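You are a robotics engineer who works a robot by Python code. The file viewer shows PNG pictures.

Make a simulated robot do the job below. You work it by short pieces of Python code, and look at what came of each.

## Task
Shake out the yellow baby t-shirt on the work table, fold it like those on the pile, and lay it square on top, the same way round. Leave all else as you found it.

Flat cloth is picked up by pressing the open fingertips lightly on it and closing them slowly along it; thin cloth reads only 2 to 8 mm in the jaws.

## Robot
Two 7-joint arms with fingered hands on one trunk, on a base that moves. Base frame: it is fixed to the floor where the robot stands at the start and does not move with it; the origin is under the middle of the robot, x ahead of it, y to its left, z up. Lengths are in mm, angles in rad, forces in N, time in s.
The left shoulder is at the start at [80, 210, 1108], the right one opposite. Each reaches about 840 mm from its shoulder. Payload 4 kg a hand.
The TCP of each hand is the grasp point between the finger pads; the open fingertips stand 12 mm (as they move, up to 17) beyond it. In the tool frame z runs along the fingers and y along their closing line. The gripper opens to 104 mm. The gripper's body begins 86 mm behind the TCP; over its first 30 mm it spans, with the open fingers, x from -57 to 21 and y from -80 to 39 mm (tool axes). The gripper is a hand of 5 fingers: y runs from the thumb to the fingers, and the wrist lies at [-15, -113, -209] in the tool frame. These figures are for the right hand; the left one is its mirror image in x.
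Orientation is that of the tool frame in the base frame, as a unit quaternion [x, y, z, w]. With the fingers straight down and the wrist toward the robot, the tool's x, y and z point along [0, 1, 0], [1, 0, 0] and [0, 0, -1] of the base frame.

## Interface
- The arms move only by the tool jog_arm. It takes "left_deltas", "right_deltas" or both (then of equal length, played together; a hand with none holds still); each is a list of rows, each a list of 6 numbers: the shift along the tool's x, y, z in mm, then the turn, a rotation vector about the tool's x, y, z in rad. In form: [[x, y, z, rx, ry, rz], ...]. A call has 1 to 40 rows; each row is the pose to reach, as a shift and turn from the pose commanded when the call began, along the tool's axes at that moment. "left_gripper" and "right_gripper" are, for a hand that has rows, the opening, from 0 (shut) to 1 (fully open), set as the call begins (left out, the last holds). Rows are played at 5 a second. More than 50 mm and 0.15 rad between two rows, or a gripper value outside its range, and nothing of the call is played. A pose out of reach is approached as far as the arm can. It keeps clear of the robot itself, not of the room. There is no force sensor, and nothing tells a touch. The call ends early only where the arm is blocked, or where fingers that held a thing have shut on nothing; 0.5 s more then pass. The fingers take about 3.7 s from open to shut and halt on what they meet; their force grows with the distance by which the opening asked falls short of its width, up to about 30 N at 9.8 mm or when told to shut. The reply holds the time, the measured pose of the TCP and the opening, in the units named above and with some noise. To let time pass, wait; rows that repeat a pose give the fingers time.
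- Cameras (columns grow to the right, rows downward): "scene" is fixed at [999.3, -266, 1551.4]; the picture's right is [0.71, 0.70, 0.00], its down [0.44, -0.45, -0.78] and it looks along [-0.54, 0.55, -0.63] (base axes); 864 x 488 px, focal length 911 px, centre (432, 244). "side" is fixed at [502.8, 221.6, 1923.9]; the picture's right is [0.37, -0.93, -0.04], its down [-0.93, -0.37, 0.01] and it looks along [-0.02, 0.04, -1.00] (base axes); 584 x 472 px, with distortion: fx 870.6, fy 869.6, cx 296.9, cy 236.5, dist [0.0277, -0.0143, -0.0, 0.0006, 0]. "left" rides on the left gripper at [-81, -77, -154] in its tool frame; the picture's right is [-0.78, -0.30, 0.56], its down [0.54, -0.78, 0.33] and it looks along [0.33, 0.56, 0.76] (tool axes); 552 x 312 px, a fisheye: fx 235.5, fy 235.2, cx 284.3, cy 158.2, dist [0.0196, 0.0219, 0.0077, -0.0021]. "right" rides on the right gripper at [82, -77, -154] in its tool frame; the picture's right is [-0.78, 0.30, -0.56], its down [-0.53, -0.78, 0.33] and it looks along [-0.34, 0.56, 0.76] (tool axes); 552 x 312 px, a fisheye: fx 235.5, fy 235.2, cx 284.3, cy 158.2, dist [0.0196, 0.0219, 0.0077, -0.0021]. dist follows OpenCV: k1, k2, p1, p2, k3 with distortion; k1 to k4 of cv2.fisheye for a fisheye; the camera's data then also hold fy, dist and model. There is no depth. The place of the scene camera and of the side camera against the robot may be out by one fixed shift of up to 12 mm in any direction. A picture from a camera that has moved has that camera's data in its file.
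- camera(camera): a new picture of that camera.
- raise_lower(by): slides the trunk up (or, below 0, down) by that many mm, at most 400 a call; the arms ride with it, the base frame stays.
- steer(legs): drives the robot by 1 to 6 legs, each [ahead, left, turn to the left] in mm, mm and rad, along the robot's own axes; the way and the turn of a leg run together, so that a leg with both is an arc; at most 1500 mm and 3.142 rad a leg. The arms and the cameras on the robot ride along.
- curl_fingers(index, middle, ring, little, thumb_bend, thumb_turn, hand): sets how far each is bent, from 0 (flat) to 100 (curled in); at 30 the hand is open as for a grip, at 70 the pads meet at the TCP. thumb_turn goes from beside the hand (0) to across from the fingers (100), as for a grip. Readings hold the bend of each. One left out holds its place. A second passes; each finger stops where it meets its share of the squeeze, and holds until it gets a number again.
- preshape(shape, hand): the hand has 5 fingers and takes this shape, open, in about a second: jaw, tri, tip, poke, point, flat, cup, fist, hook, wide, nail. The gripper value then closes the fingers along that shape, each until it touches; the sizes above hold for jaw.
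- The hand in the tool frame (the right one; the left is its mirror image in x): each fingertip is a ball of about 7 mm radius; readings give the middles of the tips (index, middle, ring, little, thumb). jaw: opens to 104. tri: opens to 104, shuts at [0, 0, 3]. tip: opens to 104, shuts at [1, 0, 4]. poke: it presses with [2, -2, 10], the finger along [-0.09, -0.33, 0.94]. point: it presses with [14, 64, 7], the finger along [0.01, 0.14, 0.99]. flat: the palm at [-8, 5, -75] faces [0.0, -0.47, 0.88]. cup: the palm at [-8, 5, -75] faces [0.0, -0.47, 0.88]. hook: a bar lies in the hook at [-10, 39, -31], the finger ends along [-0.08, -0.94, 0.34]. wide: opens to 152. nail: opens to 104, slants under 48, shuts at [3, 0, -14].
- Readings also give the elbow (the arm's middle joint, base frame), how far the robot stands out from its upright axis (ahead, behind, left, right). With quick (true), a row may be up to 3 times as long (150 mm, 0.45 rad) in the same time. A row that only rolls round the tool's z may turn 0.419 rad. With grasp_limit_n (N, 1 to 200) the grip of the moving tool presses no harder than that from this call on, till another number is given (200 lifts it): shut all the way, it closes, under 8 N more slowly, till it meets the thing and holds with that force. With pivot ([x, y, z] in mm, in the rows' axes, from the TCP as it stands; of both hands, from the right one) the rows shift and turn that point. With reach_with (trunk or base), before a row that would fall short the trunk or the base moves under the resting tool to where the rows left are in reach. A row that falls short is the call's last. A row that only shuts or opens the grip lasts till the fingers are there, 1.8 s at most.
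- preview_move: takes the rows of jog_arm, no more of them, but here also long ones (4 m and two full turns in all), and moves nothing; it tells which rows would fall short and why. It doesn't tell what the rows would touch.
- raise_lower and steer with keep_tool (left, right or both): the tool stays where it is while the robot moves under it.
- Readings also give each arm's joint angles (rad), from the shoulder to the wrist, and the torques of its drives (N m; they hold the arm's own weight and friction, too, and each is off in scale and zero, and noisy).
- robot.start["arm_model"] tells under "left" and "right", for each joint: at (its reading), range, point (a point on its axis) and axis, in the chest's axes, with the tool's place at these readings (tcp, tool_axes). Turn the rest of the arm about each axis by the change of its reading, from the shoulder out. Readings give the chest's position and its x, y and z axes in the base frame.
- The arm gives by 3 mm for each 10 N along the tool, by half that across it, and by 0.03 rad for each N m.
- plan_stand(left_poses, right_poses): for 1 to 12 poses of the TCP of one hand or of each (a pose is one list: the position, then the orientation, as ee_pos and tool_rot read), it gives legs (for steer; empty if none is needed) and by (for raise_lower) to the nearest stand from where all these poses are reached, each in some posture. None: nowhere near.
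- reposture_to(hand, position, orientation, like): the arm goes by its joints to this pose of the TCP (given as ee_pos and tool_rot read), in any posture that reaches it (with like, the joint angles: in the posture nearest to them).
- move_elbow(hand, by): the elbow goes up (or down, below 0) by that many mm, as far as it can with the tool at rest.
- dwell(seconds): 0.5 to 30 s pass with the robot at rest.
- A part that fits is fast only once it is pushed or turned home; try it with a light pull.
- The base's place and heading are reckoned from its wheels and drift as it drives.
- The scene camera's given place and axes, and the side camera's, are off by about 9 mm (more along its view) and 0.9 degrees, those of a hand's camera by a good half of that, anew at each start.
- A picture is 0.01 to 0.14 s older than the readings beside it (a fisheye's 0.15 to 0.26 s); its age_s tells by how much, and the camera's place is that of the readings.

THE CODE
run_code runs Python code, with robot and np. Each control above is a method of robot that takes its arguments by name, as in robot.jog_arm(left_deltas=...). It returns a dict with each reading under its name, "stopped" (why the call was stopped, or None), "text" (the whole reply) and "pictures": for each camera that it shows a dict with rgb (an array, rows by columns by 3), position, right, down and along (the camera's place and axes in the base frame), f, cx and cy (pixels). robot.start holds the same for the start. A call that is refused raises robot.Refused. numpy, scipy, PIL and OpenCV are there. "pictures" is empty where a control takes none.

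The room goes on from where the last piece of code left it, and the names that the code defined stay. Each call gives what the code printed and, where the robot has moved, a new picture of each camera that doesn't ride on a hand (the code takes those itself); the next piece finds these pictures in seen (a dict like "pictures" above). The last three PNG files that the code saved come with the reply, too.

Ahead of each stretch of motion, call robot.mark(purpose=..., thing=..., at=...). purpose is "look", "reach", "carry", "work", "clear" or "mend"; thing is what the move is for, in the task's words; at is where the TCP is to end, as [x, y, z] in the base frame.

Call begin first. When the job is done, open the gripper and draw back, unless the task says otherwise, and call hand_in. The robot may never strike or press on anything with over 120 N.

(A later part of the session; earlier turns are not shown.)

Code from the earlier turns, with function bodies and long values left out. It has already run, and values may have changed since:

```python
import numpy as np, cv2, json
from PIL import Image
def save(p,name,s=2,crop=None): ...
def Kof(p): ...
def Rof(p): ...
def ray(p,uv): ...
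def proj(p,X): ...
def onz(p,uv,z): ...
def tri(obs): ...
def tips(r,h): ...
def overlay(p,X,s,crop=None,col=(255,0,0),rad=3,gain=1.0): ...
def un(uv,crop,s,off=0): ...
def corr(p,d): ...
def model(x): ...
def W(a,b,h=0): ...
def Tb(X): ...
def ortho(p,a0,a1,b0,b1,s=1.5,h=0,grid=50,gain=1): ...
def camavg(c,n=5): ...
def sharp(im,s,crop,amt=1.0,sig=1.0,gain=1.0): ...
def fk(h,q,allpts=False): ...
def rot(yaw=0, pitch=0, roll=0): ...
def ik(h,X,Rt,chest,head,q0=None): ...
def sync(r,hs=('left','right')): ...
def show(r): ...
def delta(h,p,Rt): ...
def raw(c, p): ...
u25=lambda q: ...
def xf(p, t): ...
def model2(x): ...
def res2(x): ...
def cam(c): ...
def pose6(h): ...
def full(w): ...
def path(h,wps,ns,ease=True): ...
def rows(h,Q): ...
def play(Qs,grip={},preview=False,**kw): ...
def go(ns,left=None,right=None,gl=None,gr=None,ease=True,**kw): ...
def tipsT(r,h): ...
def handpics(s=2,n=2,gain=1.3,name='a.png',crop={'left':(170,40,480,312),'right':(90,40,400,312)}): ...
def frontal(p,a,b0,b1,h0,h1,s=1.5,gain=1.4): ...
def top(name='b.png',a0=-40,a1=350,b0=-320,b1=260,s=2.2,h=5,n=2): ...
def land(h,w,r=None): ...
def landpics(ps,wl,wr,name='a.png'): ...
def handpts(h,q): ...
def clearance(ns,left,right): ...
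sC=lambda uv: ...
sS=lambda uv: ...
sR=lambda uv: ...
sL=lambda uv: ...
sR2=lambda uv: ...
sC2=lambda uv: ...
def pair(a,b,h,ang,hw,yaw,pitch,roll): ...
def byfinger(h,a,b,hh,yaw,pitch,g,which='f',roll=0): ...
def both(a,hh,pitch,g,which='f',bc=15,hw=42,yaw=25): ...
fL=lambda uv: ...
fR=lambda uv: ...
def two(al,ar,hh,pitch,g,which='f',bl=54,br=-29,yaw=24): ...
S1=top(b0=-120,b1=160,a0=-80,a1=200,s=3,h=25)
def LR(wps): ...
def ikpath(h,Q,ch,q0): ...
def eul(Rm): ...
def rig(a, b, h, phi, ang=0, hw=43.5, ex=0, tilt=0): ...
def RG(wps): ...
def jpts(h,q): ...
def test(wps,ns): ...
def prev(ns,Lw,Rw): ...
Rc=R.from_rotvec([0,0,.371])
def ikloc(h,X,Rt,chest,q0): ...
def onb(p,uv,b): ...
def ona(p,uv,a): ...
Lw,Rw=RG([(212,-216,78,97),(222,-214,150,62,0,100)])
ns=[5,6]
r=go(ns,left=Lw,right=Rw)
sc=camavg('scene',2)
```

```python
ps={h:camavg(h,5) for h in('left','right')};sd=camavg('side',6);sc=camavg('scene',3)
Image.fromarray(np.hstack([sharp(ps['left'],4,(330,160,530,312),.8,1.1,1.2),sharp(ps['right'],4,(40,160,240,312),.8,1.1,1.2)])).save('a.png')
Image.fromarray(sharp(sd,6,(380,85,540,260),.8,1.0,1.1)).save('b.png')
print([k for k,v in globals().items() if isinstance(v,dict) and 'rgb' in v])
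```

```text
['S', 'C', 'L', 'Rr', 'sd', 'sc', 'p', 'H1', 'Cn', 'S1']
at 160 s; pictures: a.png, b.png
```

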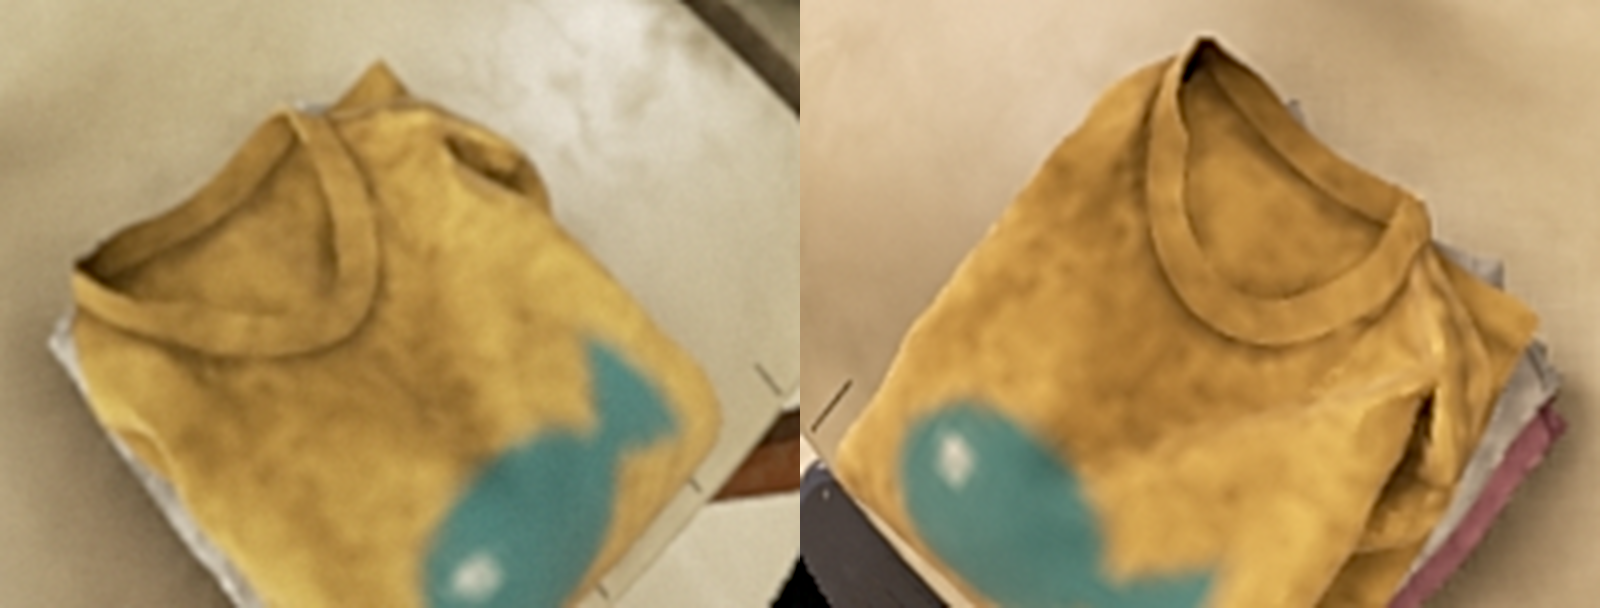

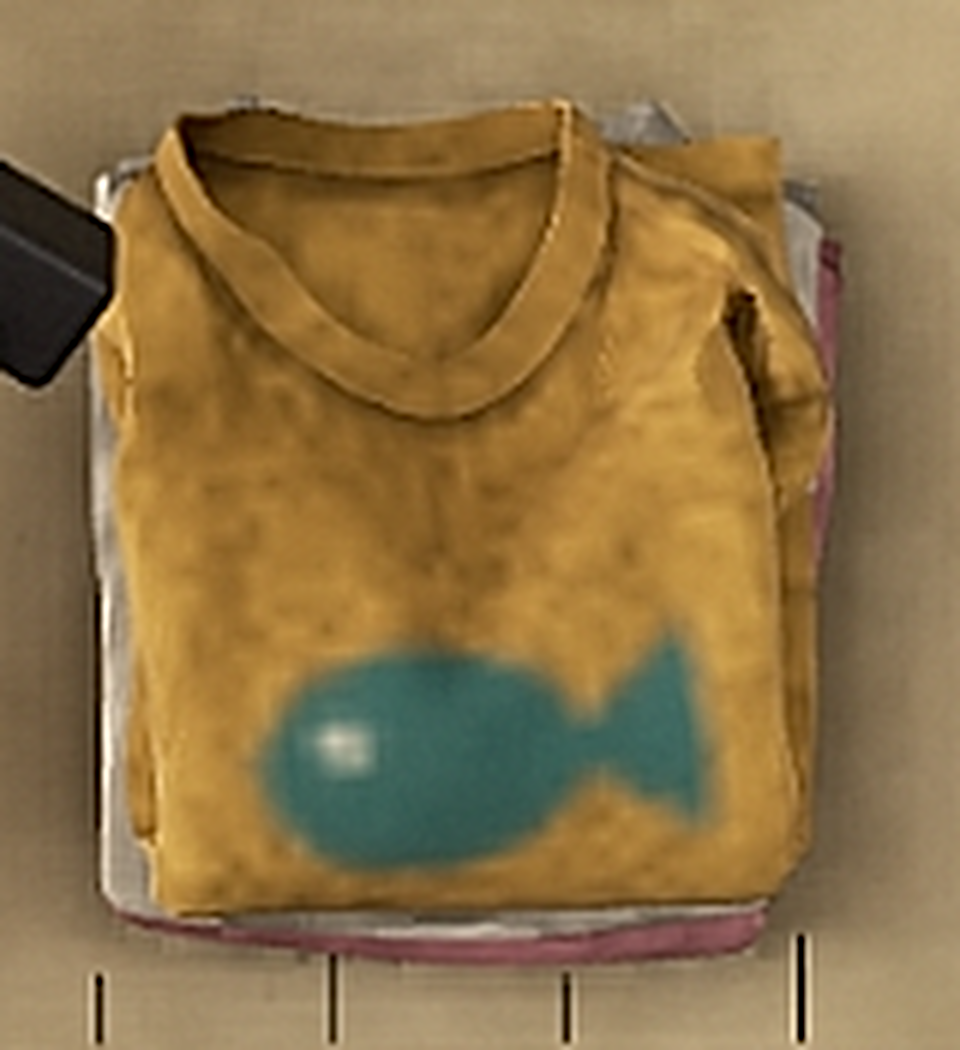

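```python
fl=lambda x,y:(330+(x+.5)/4-.5,160+(y+.5)/4-.5);fr=lambda x,y:(40+(x-800+.5)/4-.5,160+(y+.5)/4-.5);fs=lambda x,y:(380+(x+.5)/6-.5,85+(y+.5)/6-.5)
pts={'eye':((476,575),(955,457),(343,747)),'tail far':((592,335),(1222,567),(675,622)),'collar L':((76,268),(1205,38),(178,118)),'collar R':((288,112),(1412,192),(562,102)),'hem corner':((381,60),(1537,315),(779,139)),'crevice':((447,138),(1432,388),(738,292)),'neck low':((335,340),(1228,337),(440,418))}
for k,(l_,r_,s_) in pts.items():
    X,e=tri([(ps['left'],fl(*l_)),(ps['right'],fr(*r_)),(sd,fs(*s_))]);print(k,np.round(Tb(X)),e)
print(Tb(sd['position']))
A=ortho(S1,-20,240,-340,-100,3,h=35,gain=1.15) if S1['rgb'].shape[1]==584 else None
for k in ('S','C','S1','Cn','H1'): print(k,globals()[k]['rgb'].shape)
B=ortho(sd,-20,240,-340,-100,3,h=55,gain=1.15)
if A is not None: Image.fromarray(np.hstack([A,B])).save('a.png')
```

```text
eye [  65. -192.   83.] [1.1, 0.6, 1.1]
tail far [  89. -259.   77.] [0.9, 0.2, 1.1]
collar L [ 193. -161.   72.] [1.2, 0.4, 1.4]
collar R [ 195. -239.   68.] [1.4, 0.7, 1.4]
hem corner [ 190. -284.   51.] [1.2, 1.1, 2.2]
crevice [ 156. -274.   64.] [0.9, 1.0, 1.6]
neck low [ 134. -215.   43.] [2.4, 1.3, 3.0]
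[  40.61  -70.27 1139.57]
S (472, 584, 3)
C (488, 864, 3)
S1 (472, 584, 3)
Cn (488, 864, 3)
H1 (312, 552, 3)
at 160 s; pictures: a.png
```

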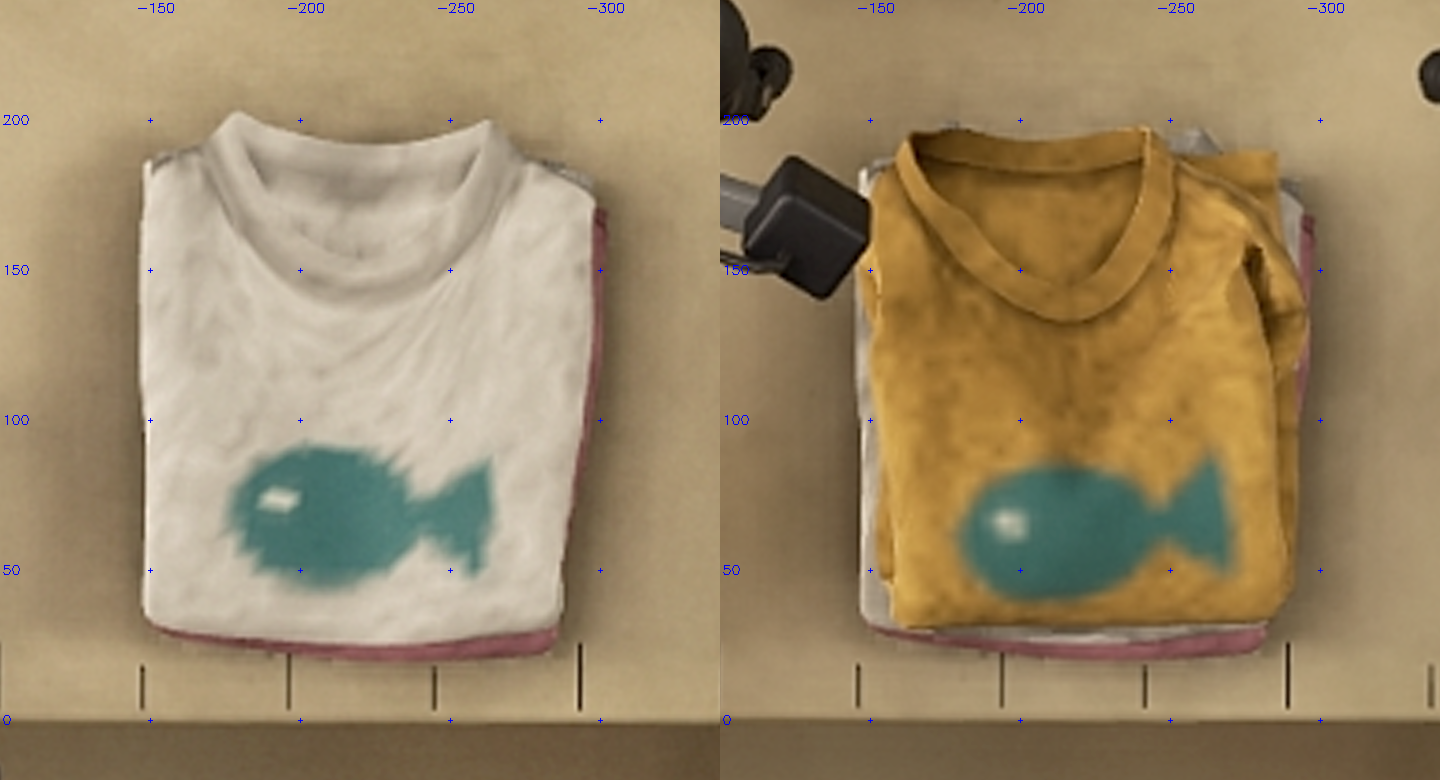

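```python
robot.mark(purpose="reach",thing="folded yellow baby t-shirt (to smooth it flat)",at=W(140,-205,0).round().tolist())
r=robot.preshape(shape='flat',hand='left');show(r)
T=np.array(r['left_fingertips']);print(T,r['left_bend'])
n=np.array([0,-.47,.88]);n/=np.linalg.norm(n);u=np.array([0,n[2],-n[1]]);P0=np.array([8,5,-75.])
print('along',(T-P0)@u,'below palm plane',(T-P0)@n)
ps=handpics(2,crop={'left':(120,0,450,312),'right':(40,0,370,312)})
```

```text
t 161.3 stopped None chest [112.1, 139.8, 1109.3]
left [ 222.41 -113.97  149.52] ypr [-11.86   0.91 -21.16] gap 96.1 elbow [-48.13 146.54 140.82] q [-0.29, 0.96, -0.32, 1.32, 0.3, -1.48, 0.59]
right [ 220.9  -313.08  151.02] ypr [11.65  0.81 20.91] gap 27.0 elbow [-133.56 -435.76  182.82] q [0.96, 1.11, -0.82, 1.33, 1.26, -1.46, 0.0]
[[-11.5  94.5 -22.3]
 [ 10.2 100.1 -13.3]
 [ 31.7  89.6 -16.9]
 [ 54.7  72.7 -33.1]
 [-44.   53.9 -47.5]] [1.0, 5.0, 7.0, 4.0, 74.0, 20.0]
along [103.77 112.95 101.99  79.46  56.09] below palm plane [ 4.32  9.62 11.39  5.06  1.22]
at 161 s; pictures: scene, side, a.png
```

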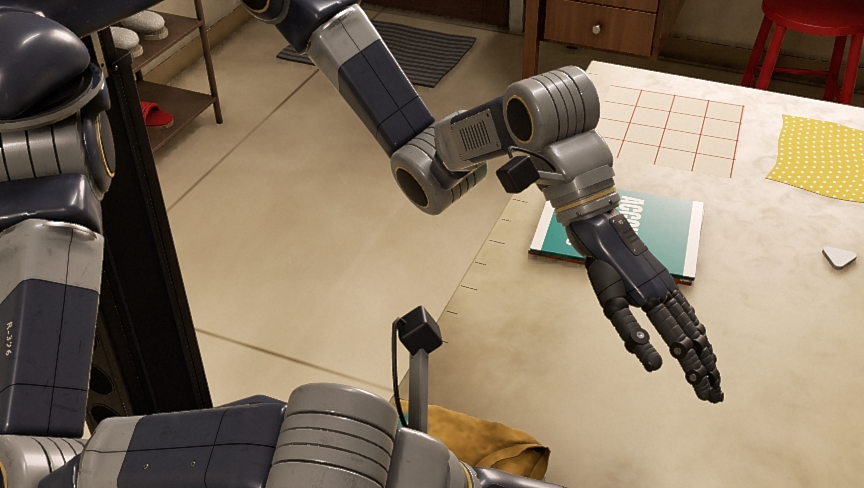

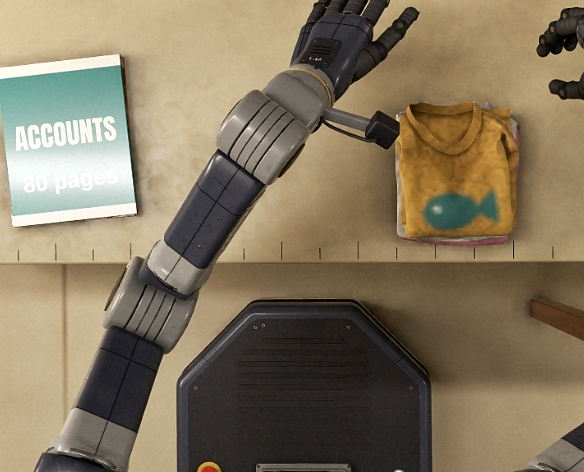

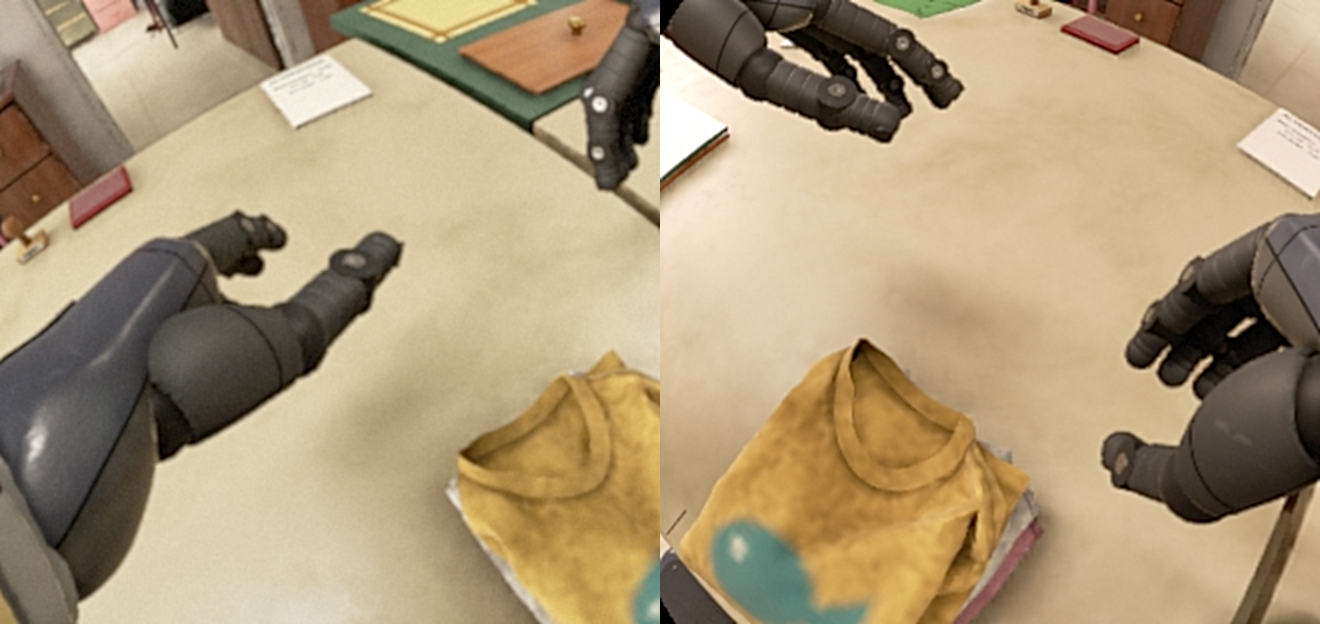

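```python
FT=np.r_[np.array(r['left_fingertips']),[[8,5,-75],[-25,-15,-85],[5,-45,-110],[-81,-77,-154],[15,-113,-209]]];FR=np.array([7,7,7,7,7,0,12,15,27,52])
def flatw(a0,b0,hc,tw=0,piv=(45,-219),yaw=-88):
    c,s=np.cos(np.radians(tw)),np.sin(np.radians(tw));da,db=a0-piv[0],b0-piv[1]
    return (piv[0]+c*da-s*db,piv[1]+s*da+c*db,hc-62,yaw+tw,35,0)
def fpts(q): return Tb(W(*q[:3])+rot(*q[3:]).apply(FT))
Lw=[(170,-165,100,-55,20,-10),flatw(125,-199,100),flatw(125,-199,60)];Rw=[(130,-345,180,13,8,16),(35,-360,190,15,15,10),(30,-360,190,15,15,10)];ns=[7,6,4]
for ql,qr in list(zip(path('left',Lw,ns),path('right',Rw,ns)))[::2]:
    P=fpts(ql);b,rb=handpts('right',qr);b=Tb(b)
    print(np.round(ql),'low',np.round(P[:,2]-FR).astype(int).tolist(),'clr',round((np.linalg.norm(P[:,None]-b[None],axis=2)-FR[:,None]-rb[None]).min()))
print(np.round(fpts(np.array(Lw[-1]))).tolist())
print(prev(ns,Lw,Rw))
args={'left_deltas':rows('left',path('left',Lw+[flatw(125,-199,60,-6),flatw(125,-199,100,-6),flatw(55,-203,100),flatw(55,-203,50)],ns+[3,3,4,4]))}
print(robot.preview_move(**args)['text'][:300])
q=np.array(r['left_joint angles']);ch=np.array(r['chest position'])
for i,Q in enumerate(path('left',Lw+[flatw(125,-199,60,-6),flatw(125,-199,100,-6),flatw(55,-203,100),flatw(55,-203,50)],ns+[3,3,4,4])):
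    q=ikloc('left',W(*Q[:3]),rot(*Q[3:]),ch,q)
    if i%3==0: P=fk('left',q,True)[2];print(i,np.round(q,2),'elbow',np.round(Tb(ch+Rc.apply(P[3]))),'wrist',np.round(Tb(ch+Rc.apply(P[5]))))
```

```text
[ 218. -118.  146.  -15.    3.  -20.] low [168, 153, 148, 155, 201, 214, 222, 231, 288, 280] clr 140
[ 204. -132.  134.  -27.    8.  -17.] low [164, 150, 145, 152, 192, 203, 208, 215, 266, 260] clr 125
[ 187. -150.  117.  -41.   14.  -14.] low [157, 145, 141, 147, 178, 188, 188, 194, 235, 232] clr 113
[ 170. -165.  100.  -55.   20.  -10.] low [148, 138, 134, 140, 163, 170, 166, 171, 202, 200] clr 110
[ 152. -179.   81.  -69.   26.   -6.] low [137, 129, 126, 130, 144, 149, 140, 144, 165, 164] clr 106
[ 133. -193.   59.  -82.   32.   -2.] low [122, 117, 114, 118, 122, 125, 112, 113, 124, 123] clr 112
[ 125. -199.   38.  -88.   35.    0.] low [103, 99, 96, 100, 101, 102, 87, 87, 93, 92] clr 124
[ 125. -199.   14.  -88.   35.    0.] low [79, 75, 72, 76, 77, 78, 63, 63, 69, 68] clr 141
[ 125. -199.   -2.  -88.   35.    0.] low [63, 59, 56, 60, 61, 62, 47, 47, 53, 52] clr 153
[[116.0, -264.0, 70.0], [138.0, -273.0, 66.0], [159.0, -262.0, 63.0], [181.0, -238.0, 67.0], [82.0, -217.0, 68.0], [132.0, -160.0, 62.0], [98.0, -139.0, 59.0], [127.0, -99.0, 62.0], [39.0, -51.0, 80.0], [133.0, 14.0, 104.0]]
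['every row is in reach']
every row is in reach
left fingertips at the last pose, as now bent (base frame): [[576.0, 37.0, 843.0], [600.0, 37.0, 837.0], [617.0, 54.0, 835.0], [629.0, 85.0, 838.0], [528.0, 68.0, 839.0]]
0 [-0.28  0.93 -0.33  1.34  0.32 -1.45  0.53] elbow [-50. 146. 136.] wrist [122.  -3. 332.]
3 [-0.25  0.84 -0.37  1.39  0.48 -1.3   0.2 ] elbow [-66. 159. 115.] wrist [112.   0. 299.]
6 [-0.22  0.74 -0.4   1.38  0.73 -1.14 -0.25] elbow [-87. 171.  95.] wrist [111.   9. 252.]
9 [-0.21  0.66 -0.39  1.29  1.08 -1.06 -0.81] elbow [-106.  176.   81.] wrist [121.  15. 195.]
12 [-0.24  0.63 -0.35  1.14  1.32 -1.08 -1.19] elbow [-114.  173.   76.] wrist [133.  14. 144.]
15 [-0.25  0.6  -0.34  1.05  1.36 -1.05 -1.31] elbow [-121.  172.   71.] wrist [133.  14. 109.]
18 [-0.27  0.67 -0.33  0.93  1.42 -1.1  -1.4 ] elbow [-105.  164.   82.] wrist [150.   7. 104.]
21 [-0.27  0.71 -0.34  0.97  1.41 -1.15 -1.33] elbow [-95. 163.  90.] wrist [156.   4. 134.]
24 [-0.25  0.57 -0.37  1.23  1.3  -1.1  -1.17] elbow [-128.  175.   67.] wrist [110.   7. 144.]
27 [-0.25  0.43 -0.39  1.41  1.2  -1.04 -1.08] elbow [-166.  185.   49.] wrist [ 63.  10. 137.]
30 [-0.25  0.39 -0.39  1.3   1.27 -0.99 -1.22] elbow [-176.  187.   45.] wrist [63. 10. 94.]
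at 161 s; pictures: scene, side
```

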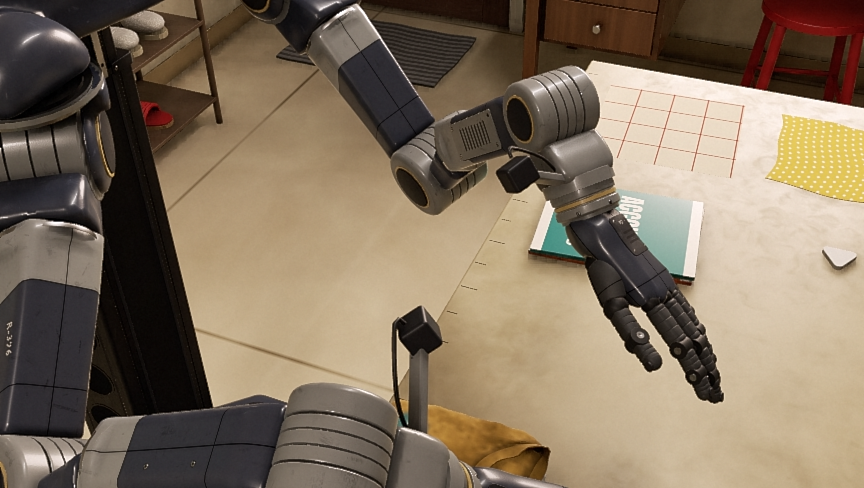

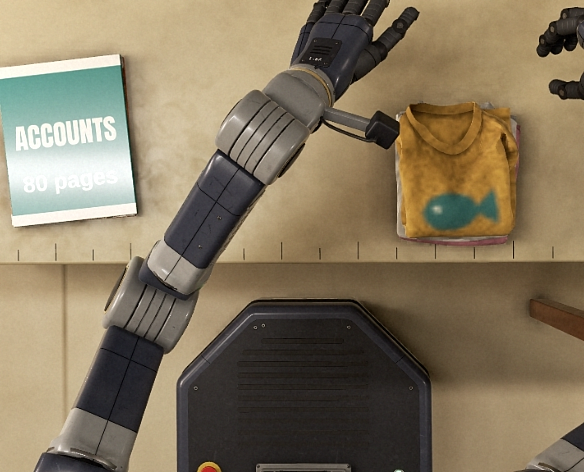

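```python
robot.mark(purpose="work",thing="folded yellow baby t-shirt (smooth it square and flat)",at=W(*flatw(125,-199,60)[:3]).round().tolist())
Lw=[(170,-165,100,-55,20,-10),flatw(125,-199,100),flatw(125,-199,60)];Rw=[(140,-345,180,13,8,16),(60,-360,185,15,15,10),(50,-360,185,15,15,10)];ns=[7,6,4]
r=go(ns,left=Lw,right=Rw,gr=104)
print(np.round(tipsT(r,'left')).tolist(),r['left_bend'],r['left_joint torques'])
ps={h:camavg(h,3) for h in('left','right')}
Image.fromarray(np.hstack([sharp(ps['left'],2,(120,0,450,312),.7,1.1,1.3),sharp(ps['right'],2,(40,0,370,312),.7,1.1,1.3)])).save('a.png')
p=top('b.png',a0=-40,a1=260,b0=-380,b1=-80,s=3,h=55)
sc=camavg('scene',2);Image.fromarray(sharp(sc,3,(320,230,680,488))).save('c.png')
```

```text
t 165.2 stopped None chest [110.9, 139.5, 1108.9]
left [ 124.74 -198.14   -1.68] ypr [-88.23  35.01  -0.08] gap 0.0 elbow [-120.53  175.56   71.82] q [-0.25, 0.61, -0.35, 1.04, 1.37, -1.04, -1.32]
right [  49.22 -358.5   186.72] ypr [14.84 14.78  9.9 ] gap 97.5 elbow [-275.56 -425.97  115.82] q [1.52, 0.84, -0.73, 1.98, 1.4, -1.64, -0.18]
[[115.0, -263.0, 73.0], [138.0, -273.0, 74.0], [160.0, -263.0, 75.0], [181.0, -237.0, 71.0], [86.0, -219.0, 70.0]] [0.0, 0.0, 0.0, 0.0, 71.0, 0.0] [0.47, 16.95, 0.92, 5.14, 0.57, 0.31, 0.04]
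at 169 s; pictures: scene, side, a.png, b.png, c.png
```

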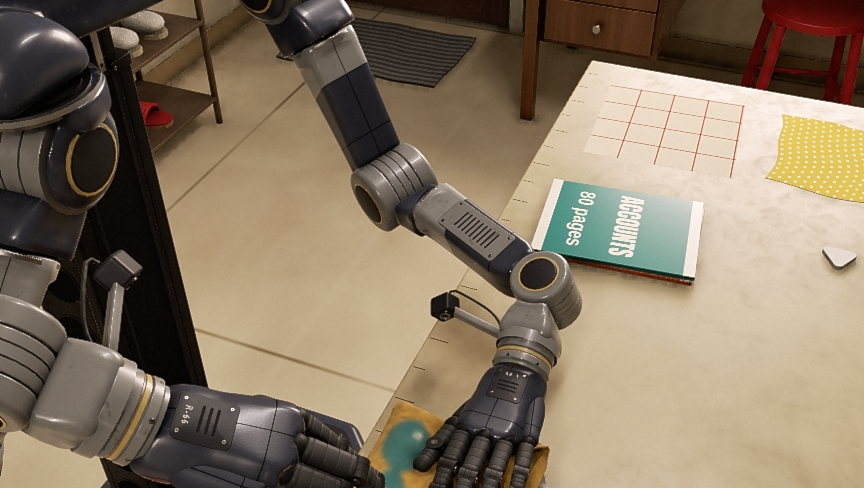

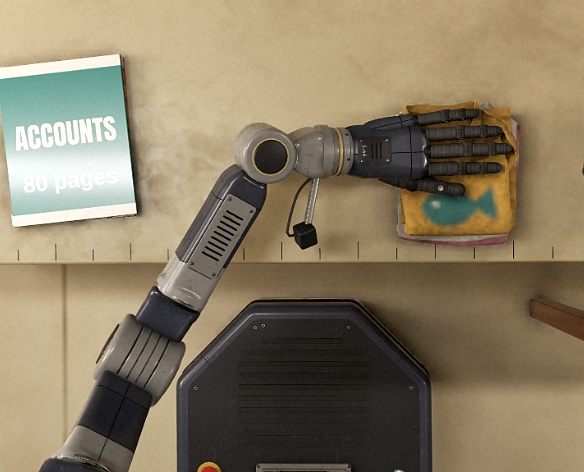

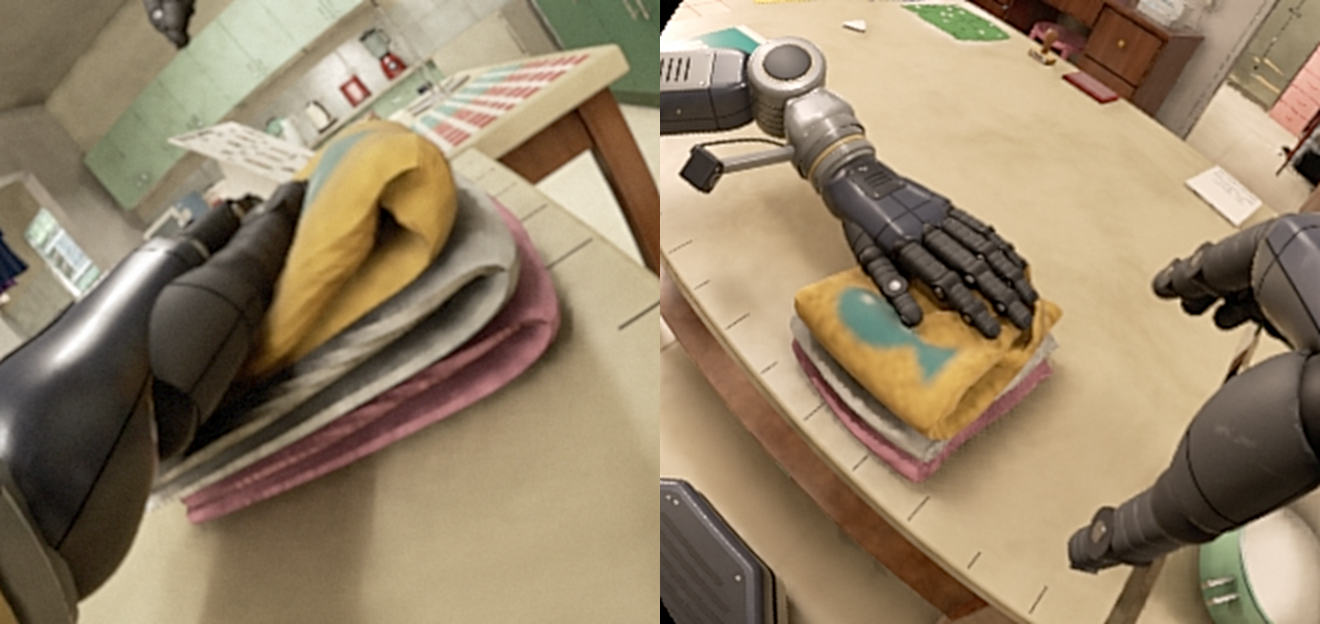

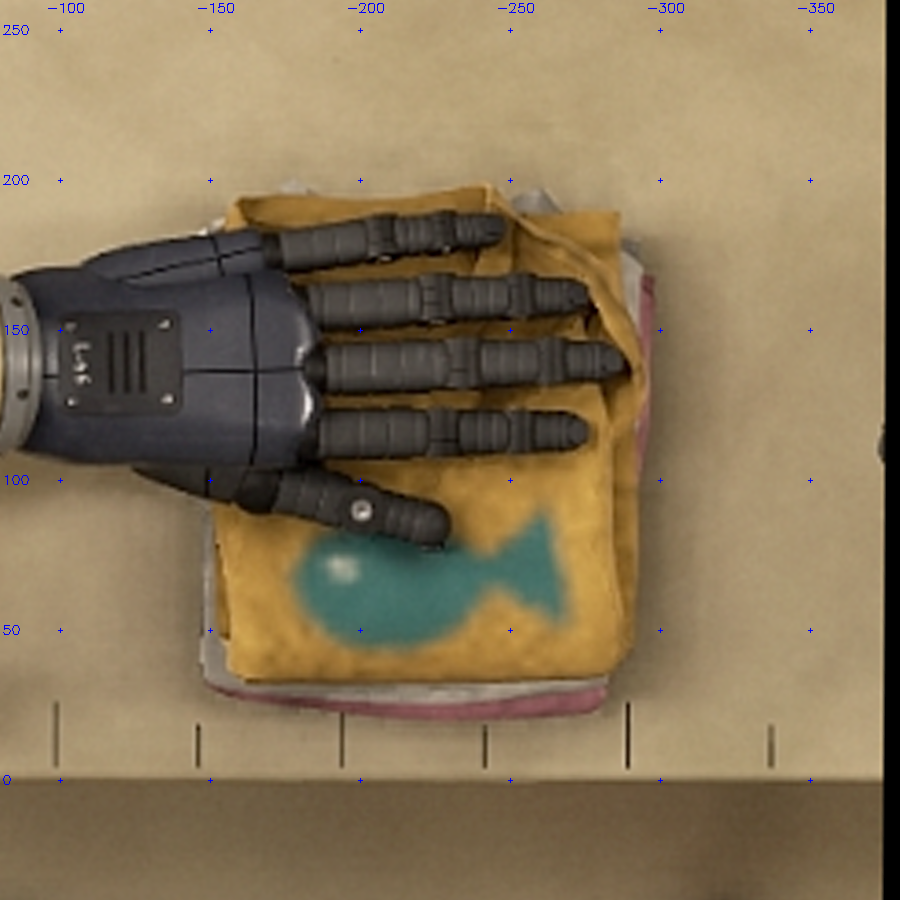

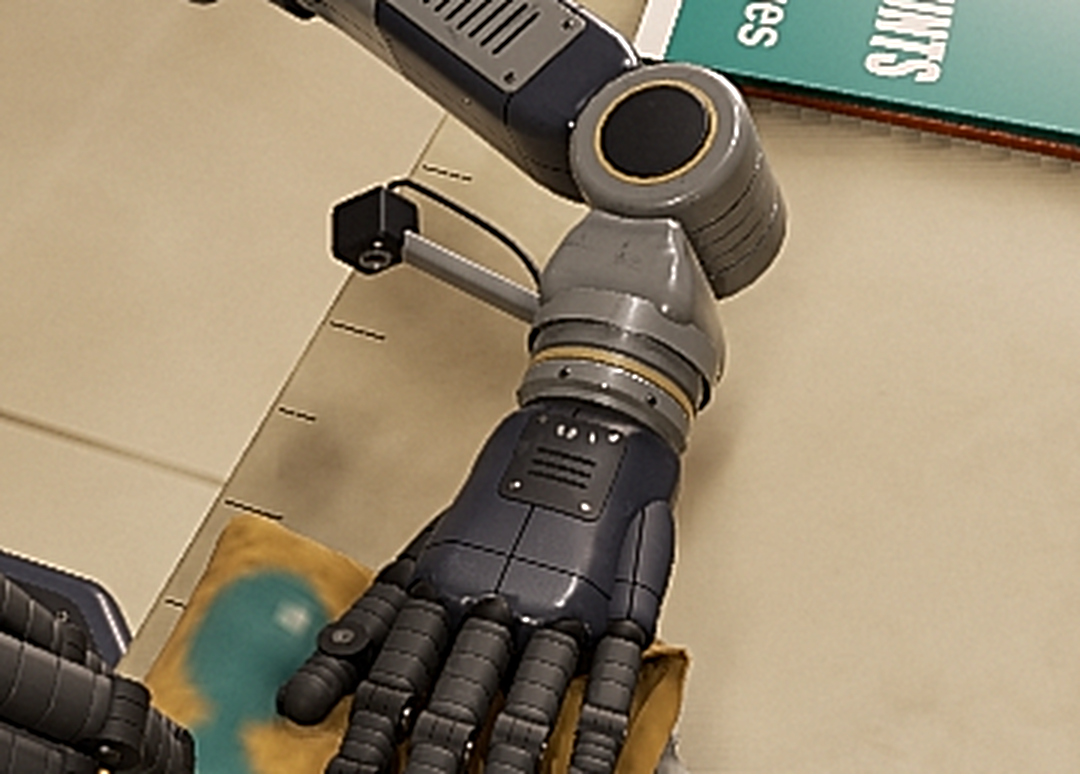

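```python
def flat2(a,b,h,tw=0,pitch=31,piv=(45,-219),yaw=-88):
    # (a,b,h): where the palm point is to be, before the twist tw about piv
    c,s=np.cos(np.radians(tw)),np.sin(np.radians(tw));da,db=a-piv[0],b-piv[1]
    X=W(piv[0]+c*da-s*db,piv[1]+s*da+c*db,h)-rot(yaw+tw,pitch,0).apply([8,5,-75.])
    return (*Tb(X),yaw+tw,pitch,0)
FT[:5]=np.array(r['left_fingertips'])
print(np.round(fpts(np.array(flat2(132,-160,61)))).tolist())
r=go([2,4],left=[flat2(132,-160,61),flat2(132,-160,61,-6)])
print(np.round(tipsT(r,'left')).tolist(),r['left_bend'],r['left_joint torques'])
ps={h:camavg(h,3) for h in('left','right')}
Image.fromarray(np.hstack([sharp(ps['left'],2,(120,0,450,312),.7,1.1,1.3),sharp(ps['right'],2,(40,0,370,312),.7,1.1,1.3)])).save('a.png')
p=top('b.png',a0=-40,a1=260,b0=-380,b1=-80,s=3,h=55)
```

```text
[[116.0, -265.0, 64.0], [139.0, -275.0, 65.0], [161.0, -265.0, 66.0], [182.0, -239.0, 64.0], [87.0, -221.0, 65.0], [132.0, -160.0, 61.0], [98.0, -139.0, 59.0], [127.0, -99.0, 65.0], [39.0, -52.0, 86.0], [133.0, 10.0, 115.0]]
t 172.7 stopped None chest [111.0, 139.6, 1108.9]
left [ 126.8  -202.26   -5.48] ypr [-93.92  31.17  -0.38] gap 0.0 elbow [-95.7  164.91  89.82] q [-0.27, 0.72, -0.37, 0.91, 1.38, -1.13, -1.35]
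right [  49.35 -358.45  186.72] ypr [14.84 14.78  9.9 ] gap 97.5 elbow [-275.56 -425.97  115.82] q [1.52, 0.84, -0.73, 1.98, 1.4, -1.64, -0.18]
[[110.0, -271.0, 65.0], [132.0, -283.0, 65.0], [155.0, -276.0, 66.0], [179.0, -252.0, 64.0], [90.0, -224.0, 64.0]] [0.0, 0.0, 0.0, 0.0, 73.0, 0.0] [-1.0, 19.73, 0.81, 4.56, 0.55, 0.43, -0.07]
at 175 s; pictures: scene, side, a.png, b.png
```

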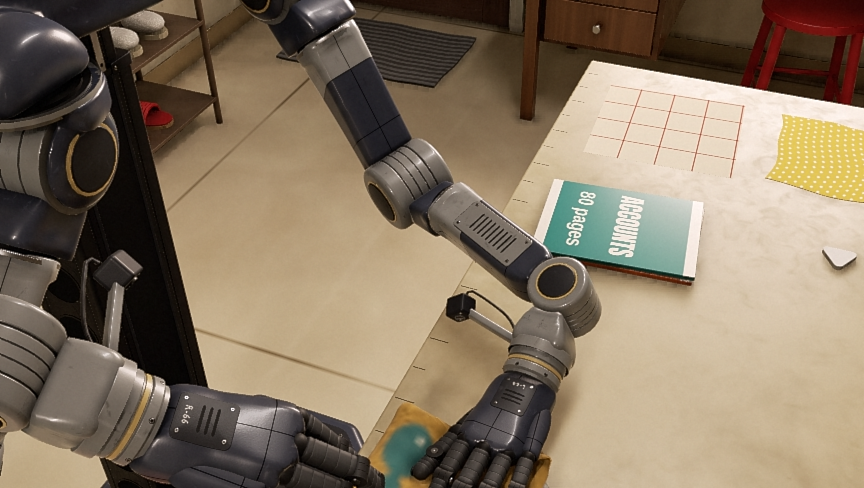

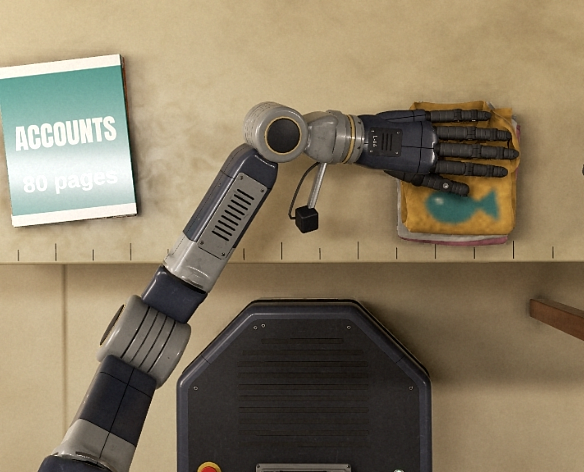

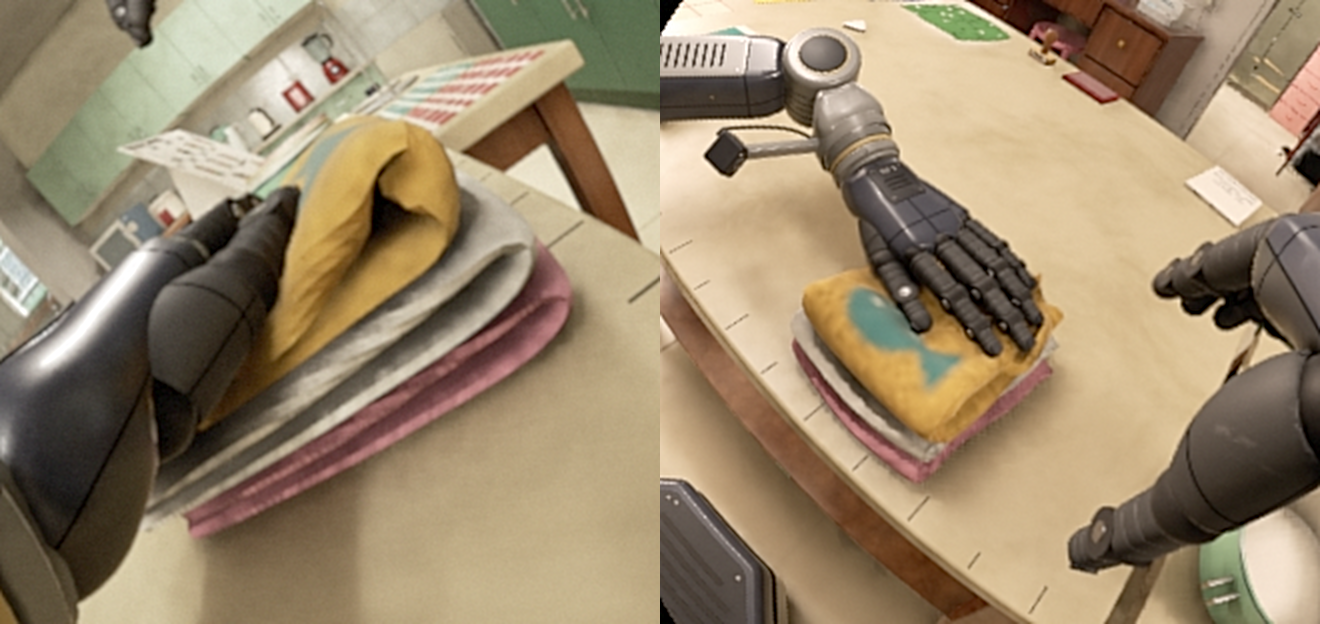

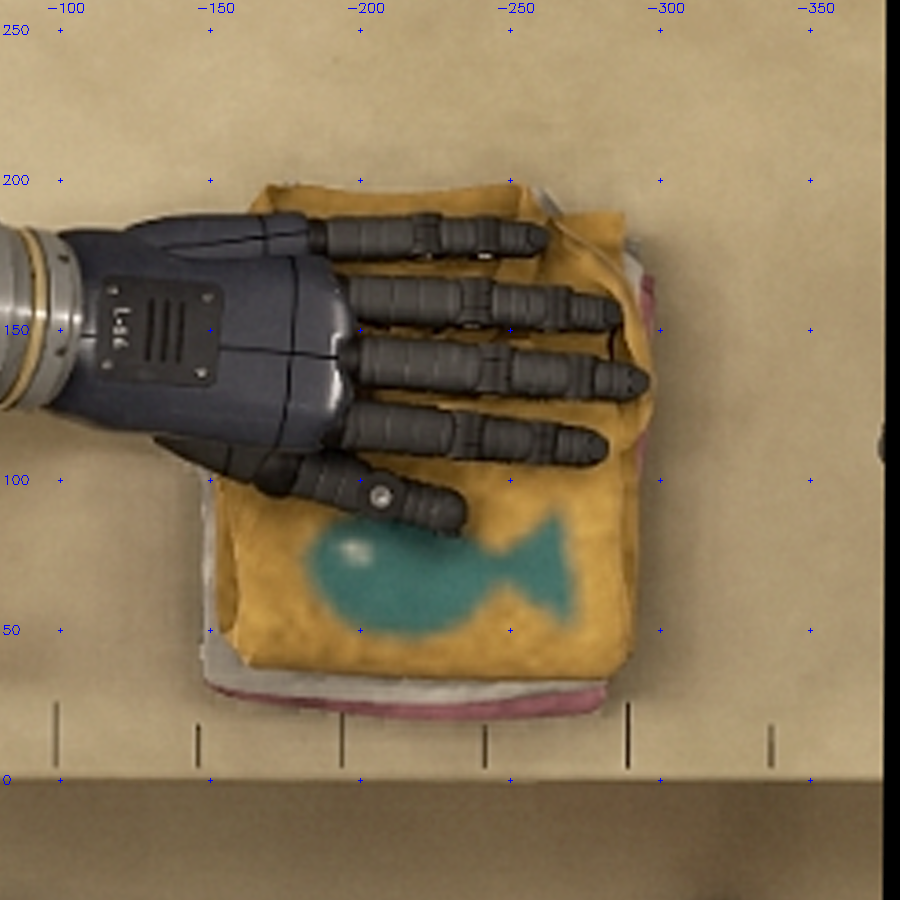

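```python
r=go([3,3,4],left=[flat2(132,-160,53,-6),flat2(128,-160,98,-5),flat2(56,-163,104,0,yaw=-90)])
print(np.round(tipsT(r,'left')).tolist(),r['left_bend'])
ps={h:camavg(h,3) for h in('left','right')}
Image.fromarray(np.hstack([sharp(ps['left'],2,(120,0,450,312),.7,1.1,1.3),sharp(ps['right'],2,(40,0,370,312),.7,1.1,1.3)])).save('a.png')
p=top('b.png',a0=-40,a1=260,b0=-380,b1=-80,s=3,h=55)
```

```text
t 180.0 stopped None chest [110.8, 139.4, 1108.7]
left [  47.47 -196.72   37.72] ypr [-89.99  31.    -0.24] gap 0.0 elbow [-153.4   190.39   52.82] q [-0.21, 0.48, -0.46, 1.44, 1.15, -1.1, -0.98]
right [  49.51 -359.15  186.42] ypr [14.85 14.68  9.85] gap 97.5 elbow [-275.92 -426.9   115.82] q [1.52, 0.84, -0.73, 1.98, 1.4, -1.63, -0.18]
[[35.0, -267.0, 108.0], [58.0, -277.0, 108.0], [81.0, -268.0, 109.0], [103.0, -243.0, 107.0], [6.0, -221.0, 106.0]] [0.0, 0.0, 0.0, 0.0, 32.0, 0.0]
at 183 s; pictures: scene, side, a.png, b.png
```

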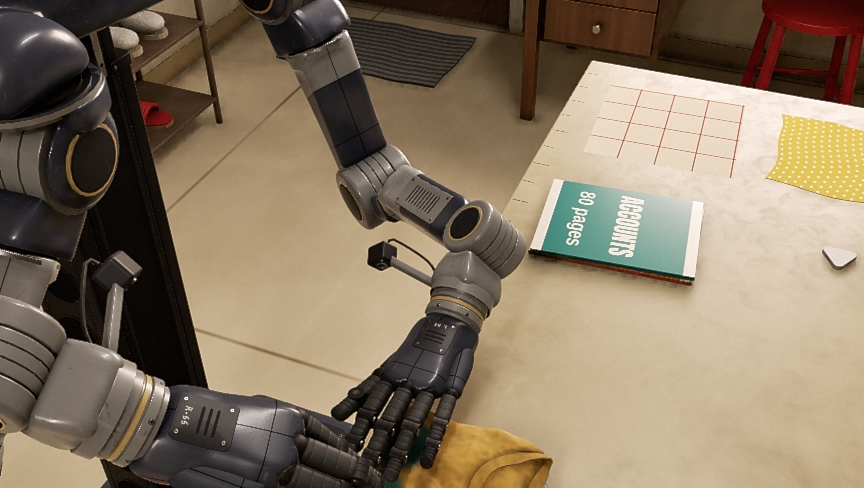

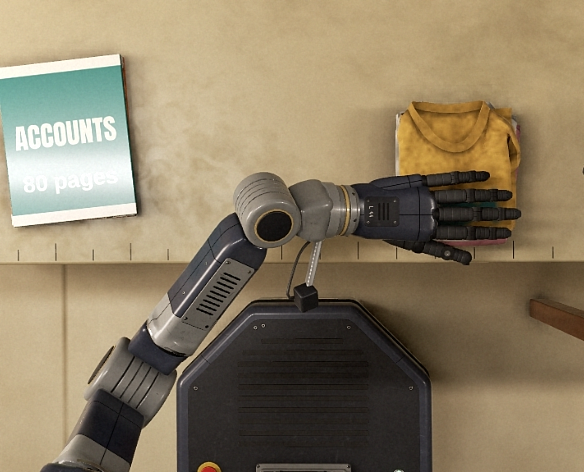

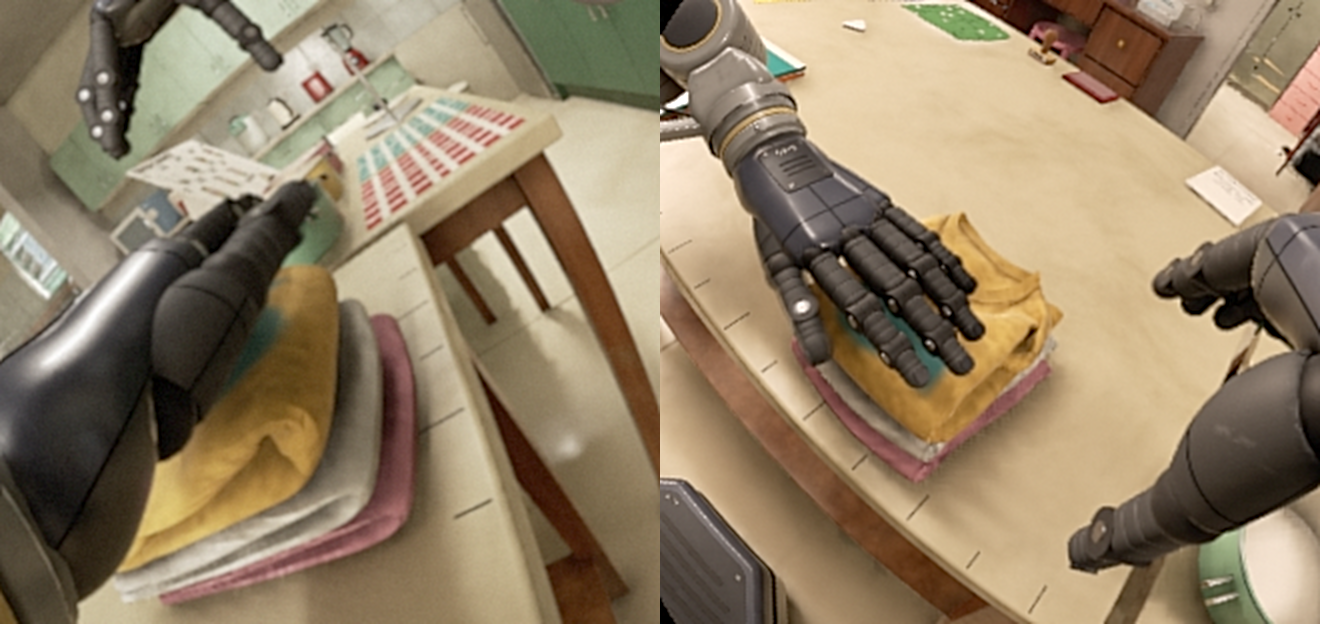

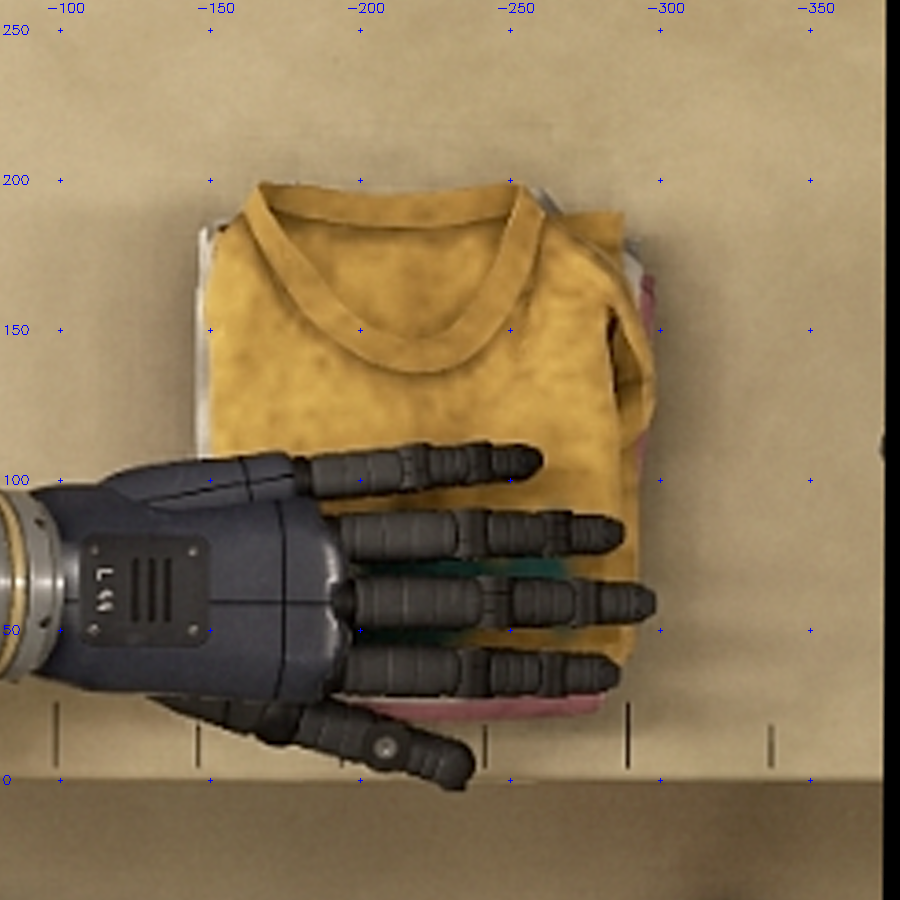

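```python
robot.mark(purpose="work",thing="folded yellow baby t-shirt (pat the fold flat)",at=W(*flat2(59,-161,50,yaw=-90)[:3]).round().tolist())
r=go([3,2,3],left=[flat2(60,-167,72,yaw=-90),flat2(59,-162,61,yaw=-90),flat2(59,-161,50,yaw=-90)])
print(np.round(tipsT(r,'left')).tolist(),r['left_bend'],r['left_joint torques'])
ps={h:camavg(h,2) for h in('left','right')}
Image.fromarray(np.hstack([sharp(ps['left'],2,(120,0,450,312),.7,1.1,1.3),sharp(ps['right'],2,(40,0,370,312),.7,1.1,1.3)])).save('a.png')
p=top('b.png',a0=-40,a1=260,b0=-380,b1=-80,s=3,h=50)
```

```text
t 185.1 stopped None chest [110.3, 139.3, 1108.8]
left [  50.51 -194.68  -14.38] ypr [-90.33  31.29   0.17] gap 0.0 elbow [-167.54  192.64   46.82] q [-0.21, 0.43, -0.45, 1.32, 1.22, -1.04, -1.17]
right [  49.14 -359.01  186.52] ypr [14.84 14.78  9.9 ] gap 97.5 elbow [-275.56 -425.97  115.82] q [1.52, 0.84, -0.73, 1.98, 1.39, -1.63, -0.18]
[[38.0, -263.0, 57.0], [61.0, -274.0, 58.0], [83.0, -266.0, 59.0], [105.0, -241.0, 58.0], [10.0, -219.0, 55.0]] [0.0, 0.0, 0.0, 0.0, 70.0, 0.0] [0.23, 10.92, 0.68, 3.03, -0.02, 0.12, 0.03]
at 187 s; pictures: scene, side, a.png, b.png
```

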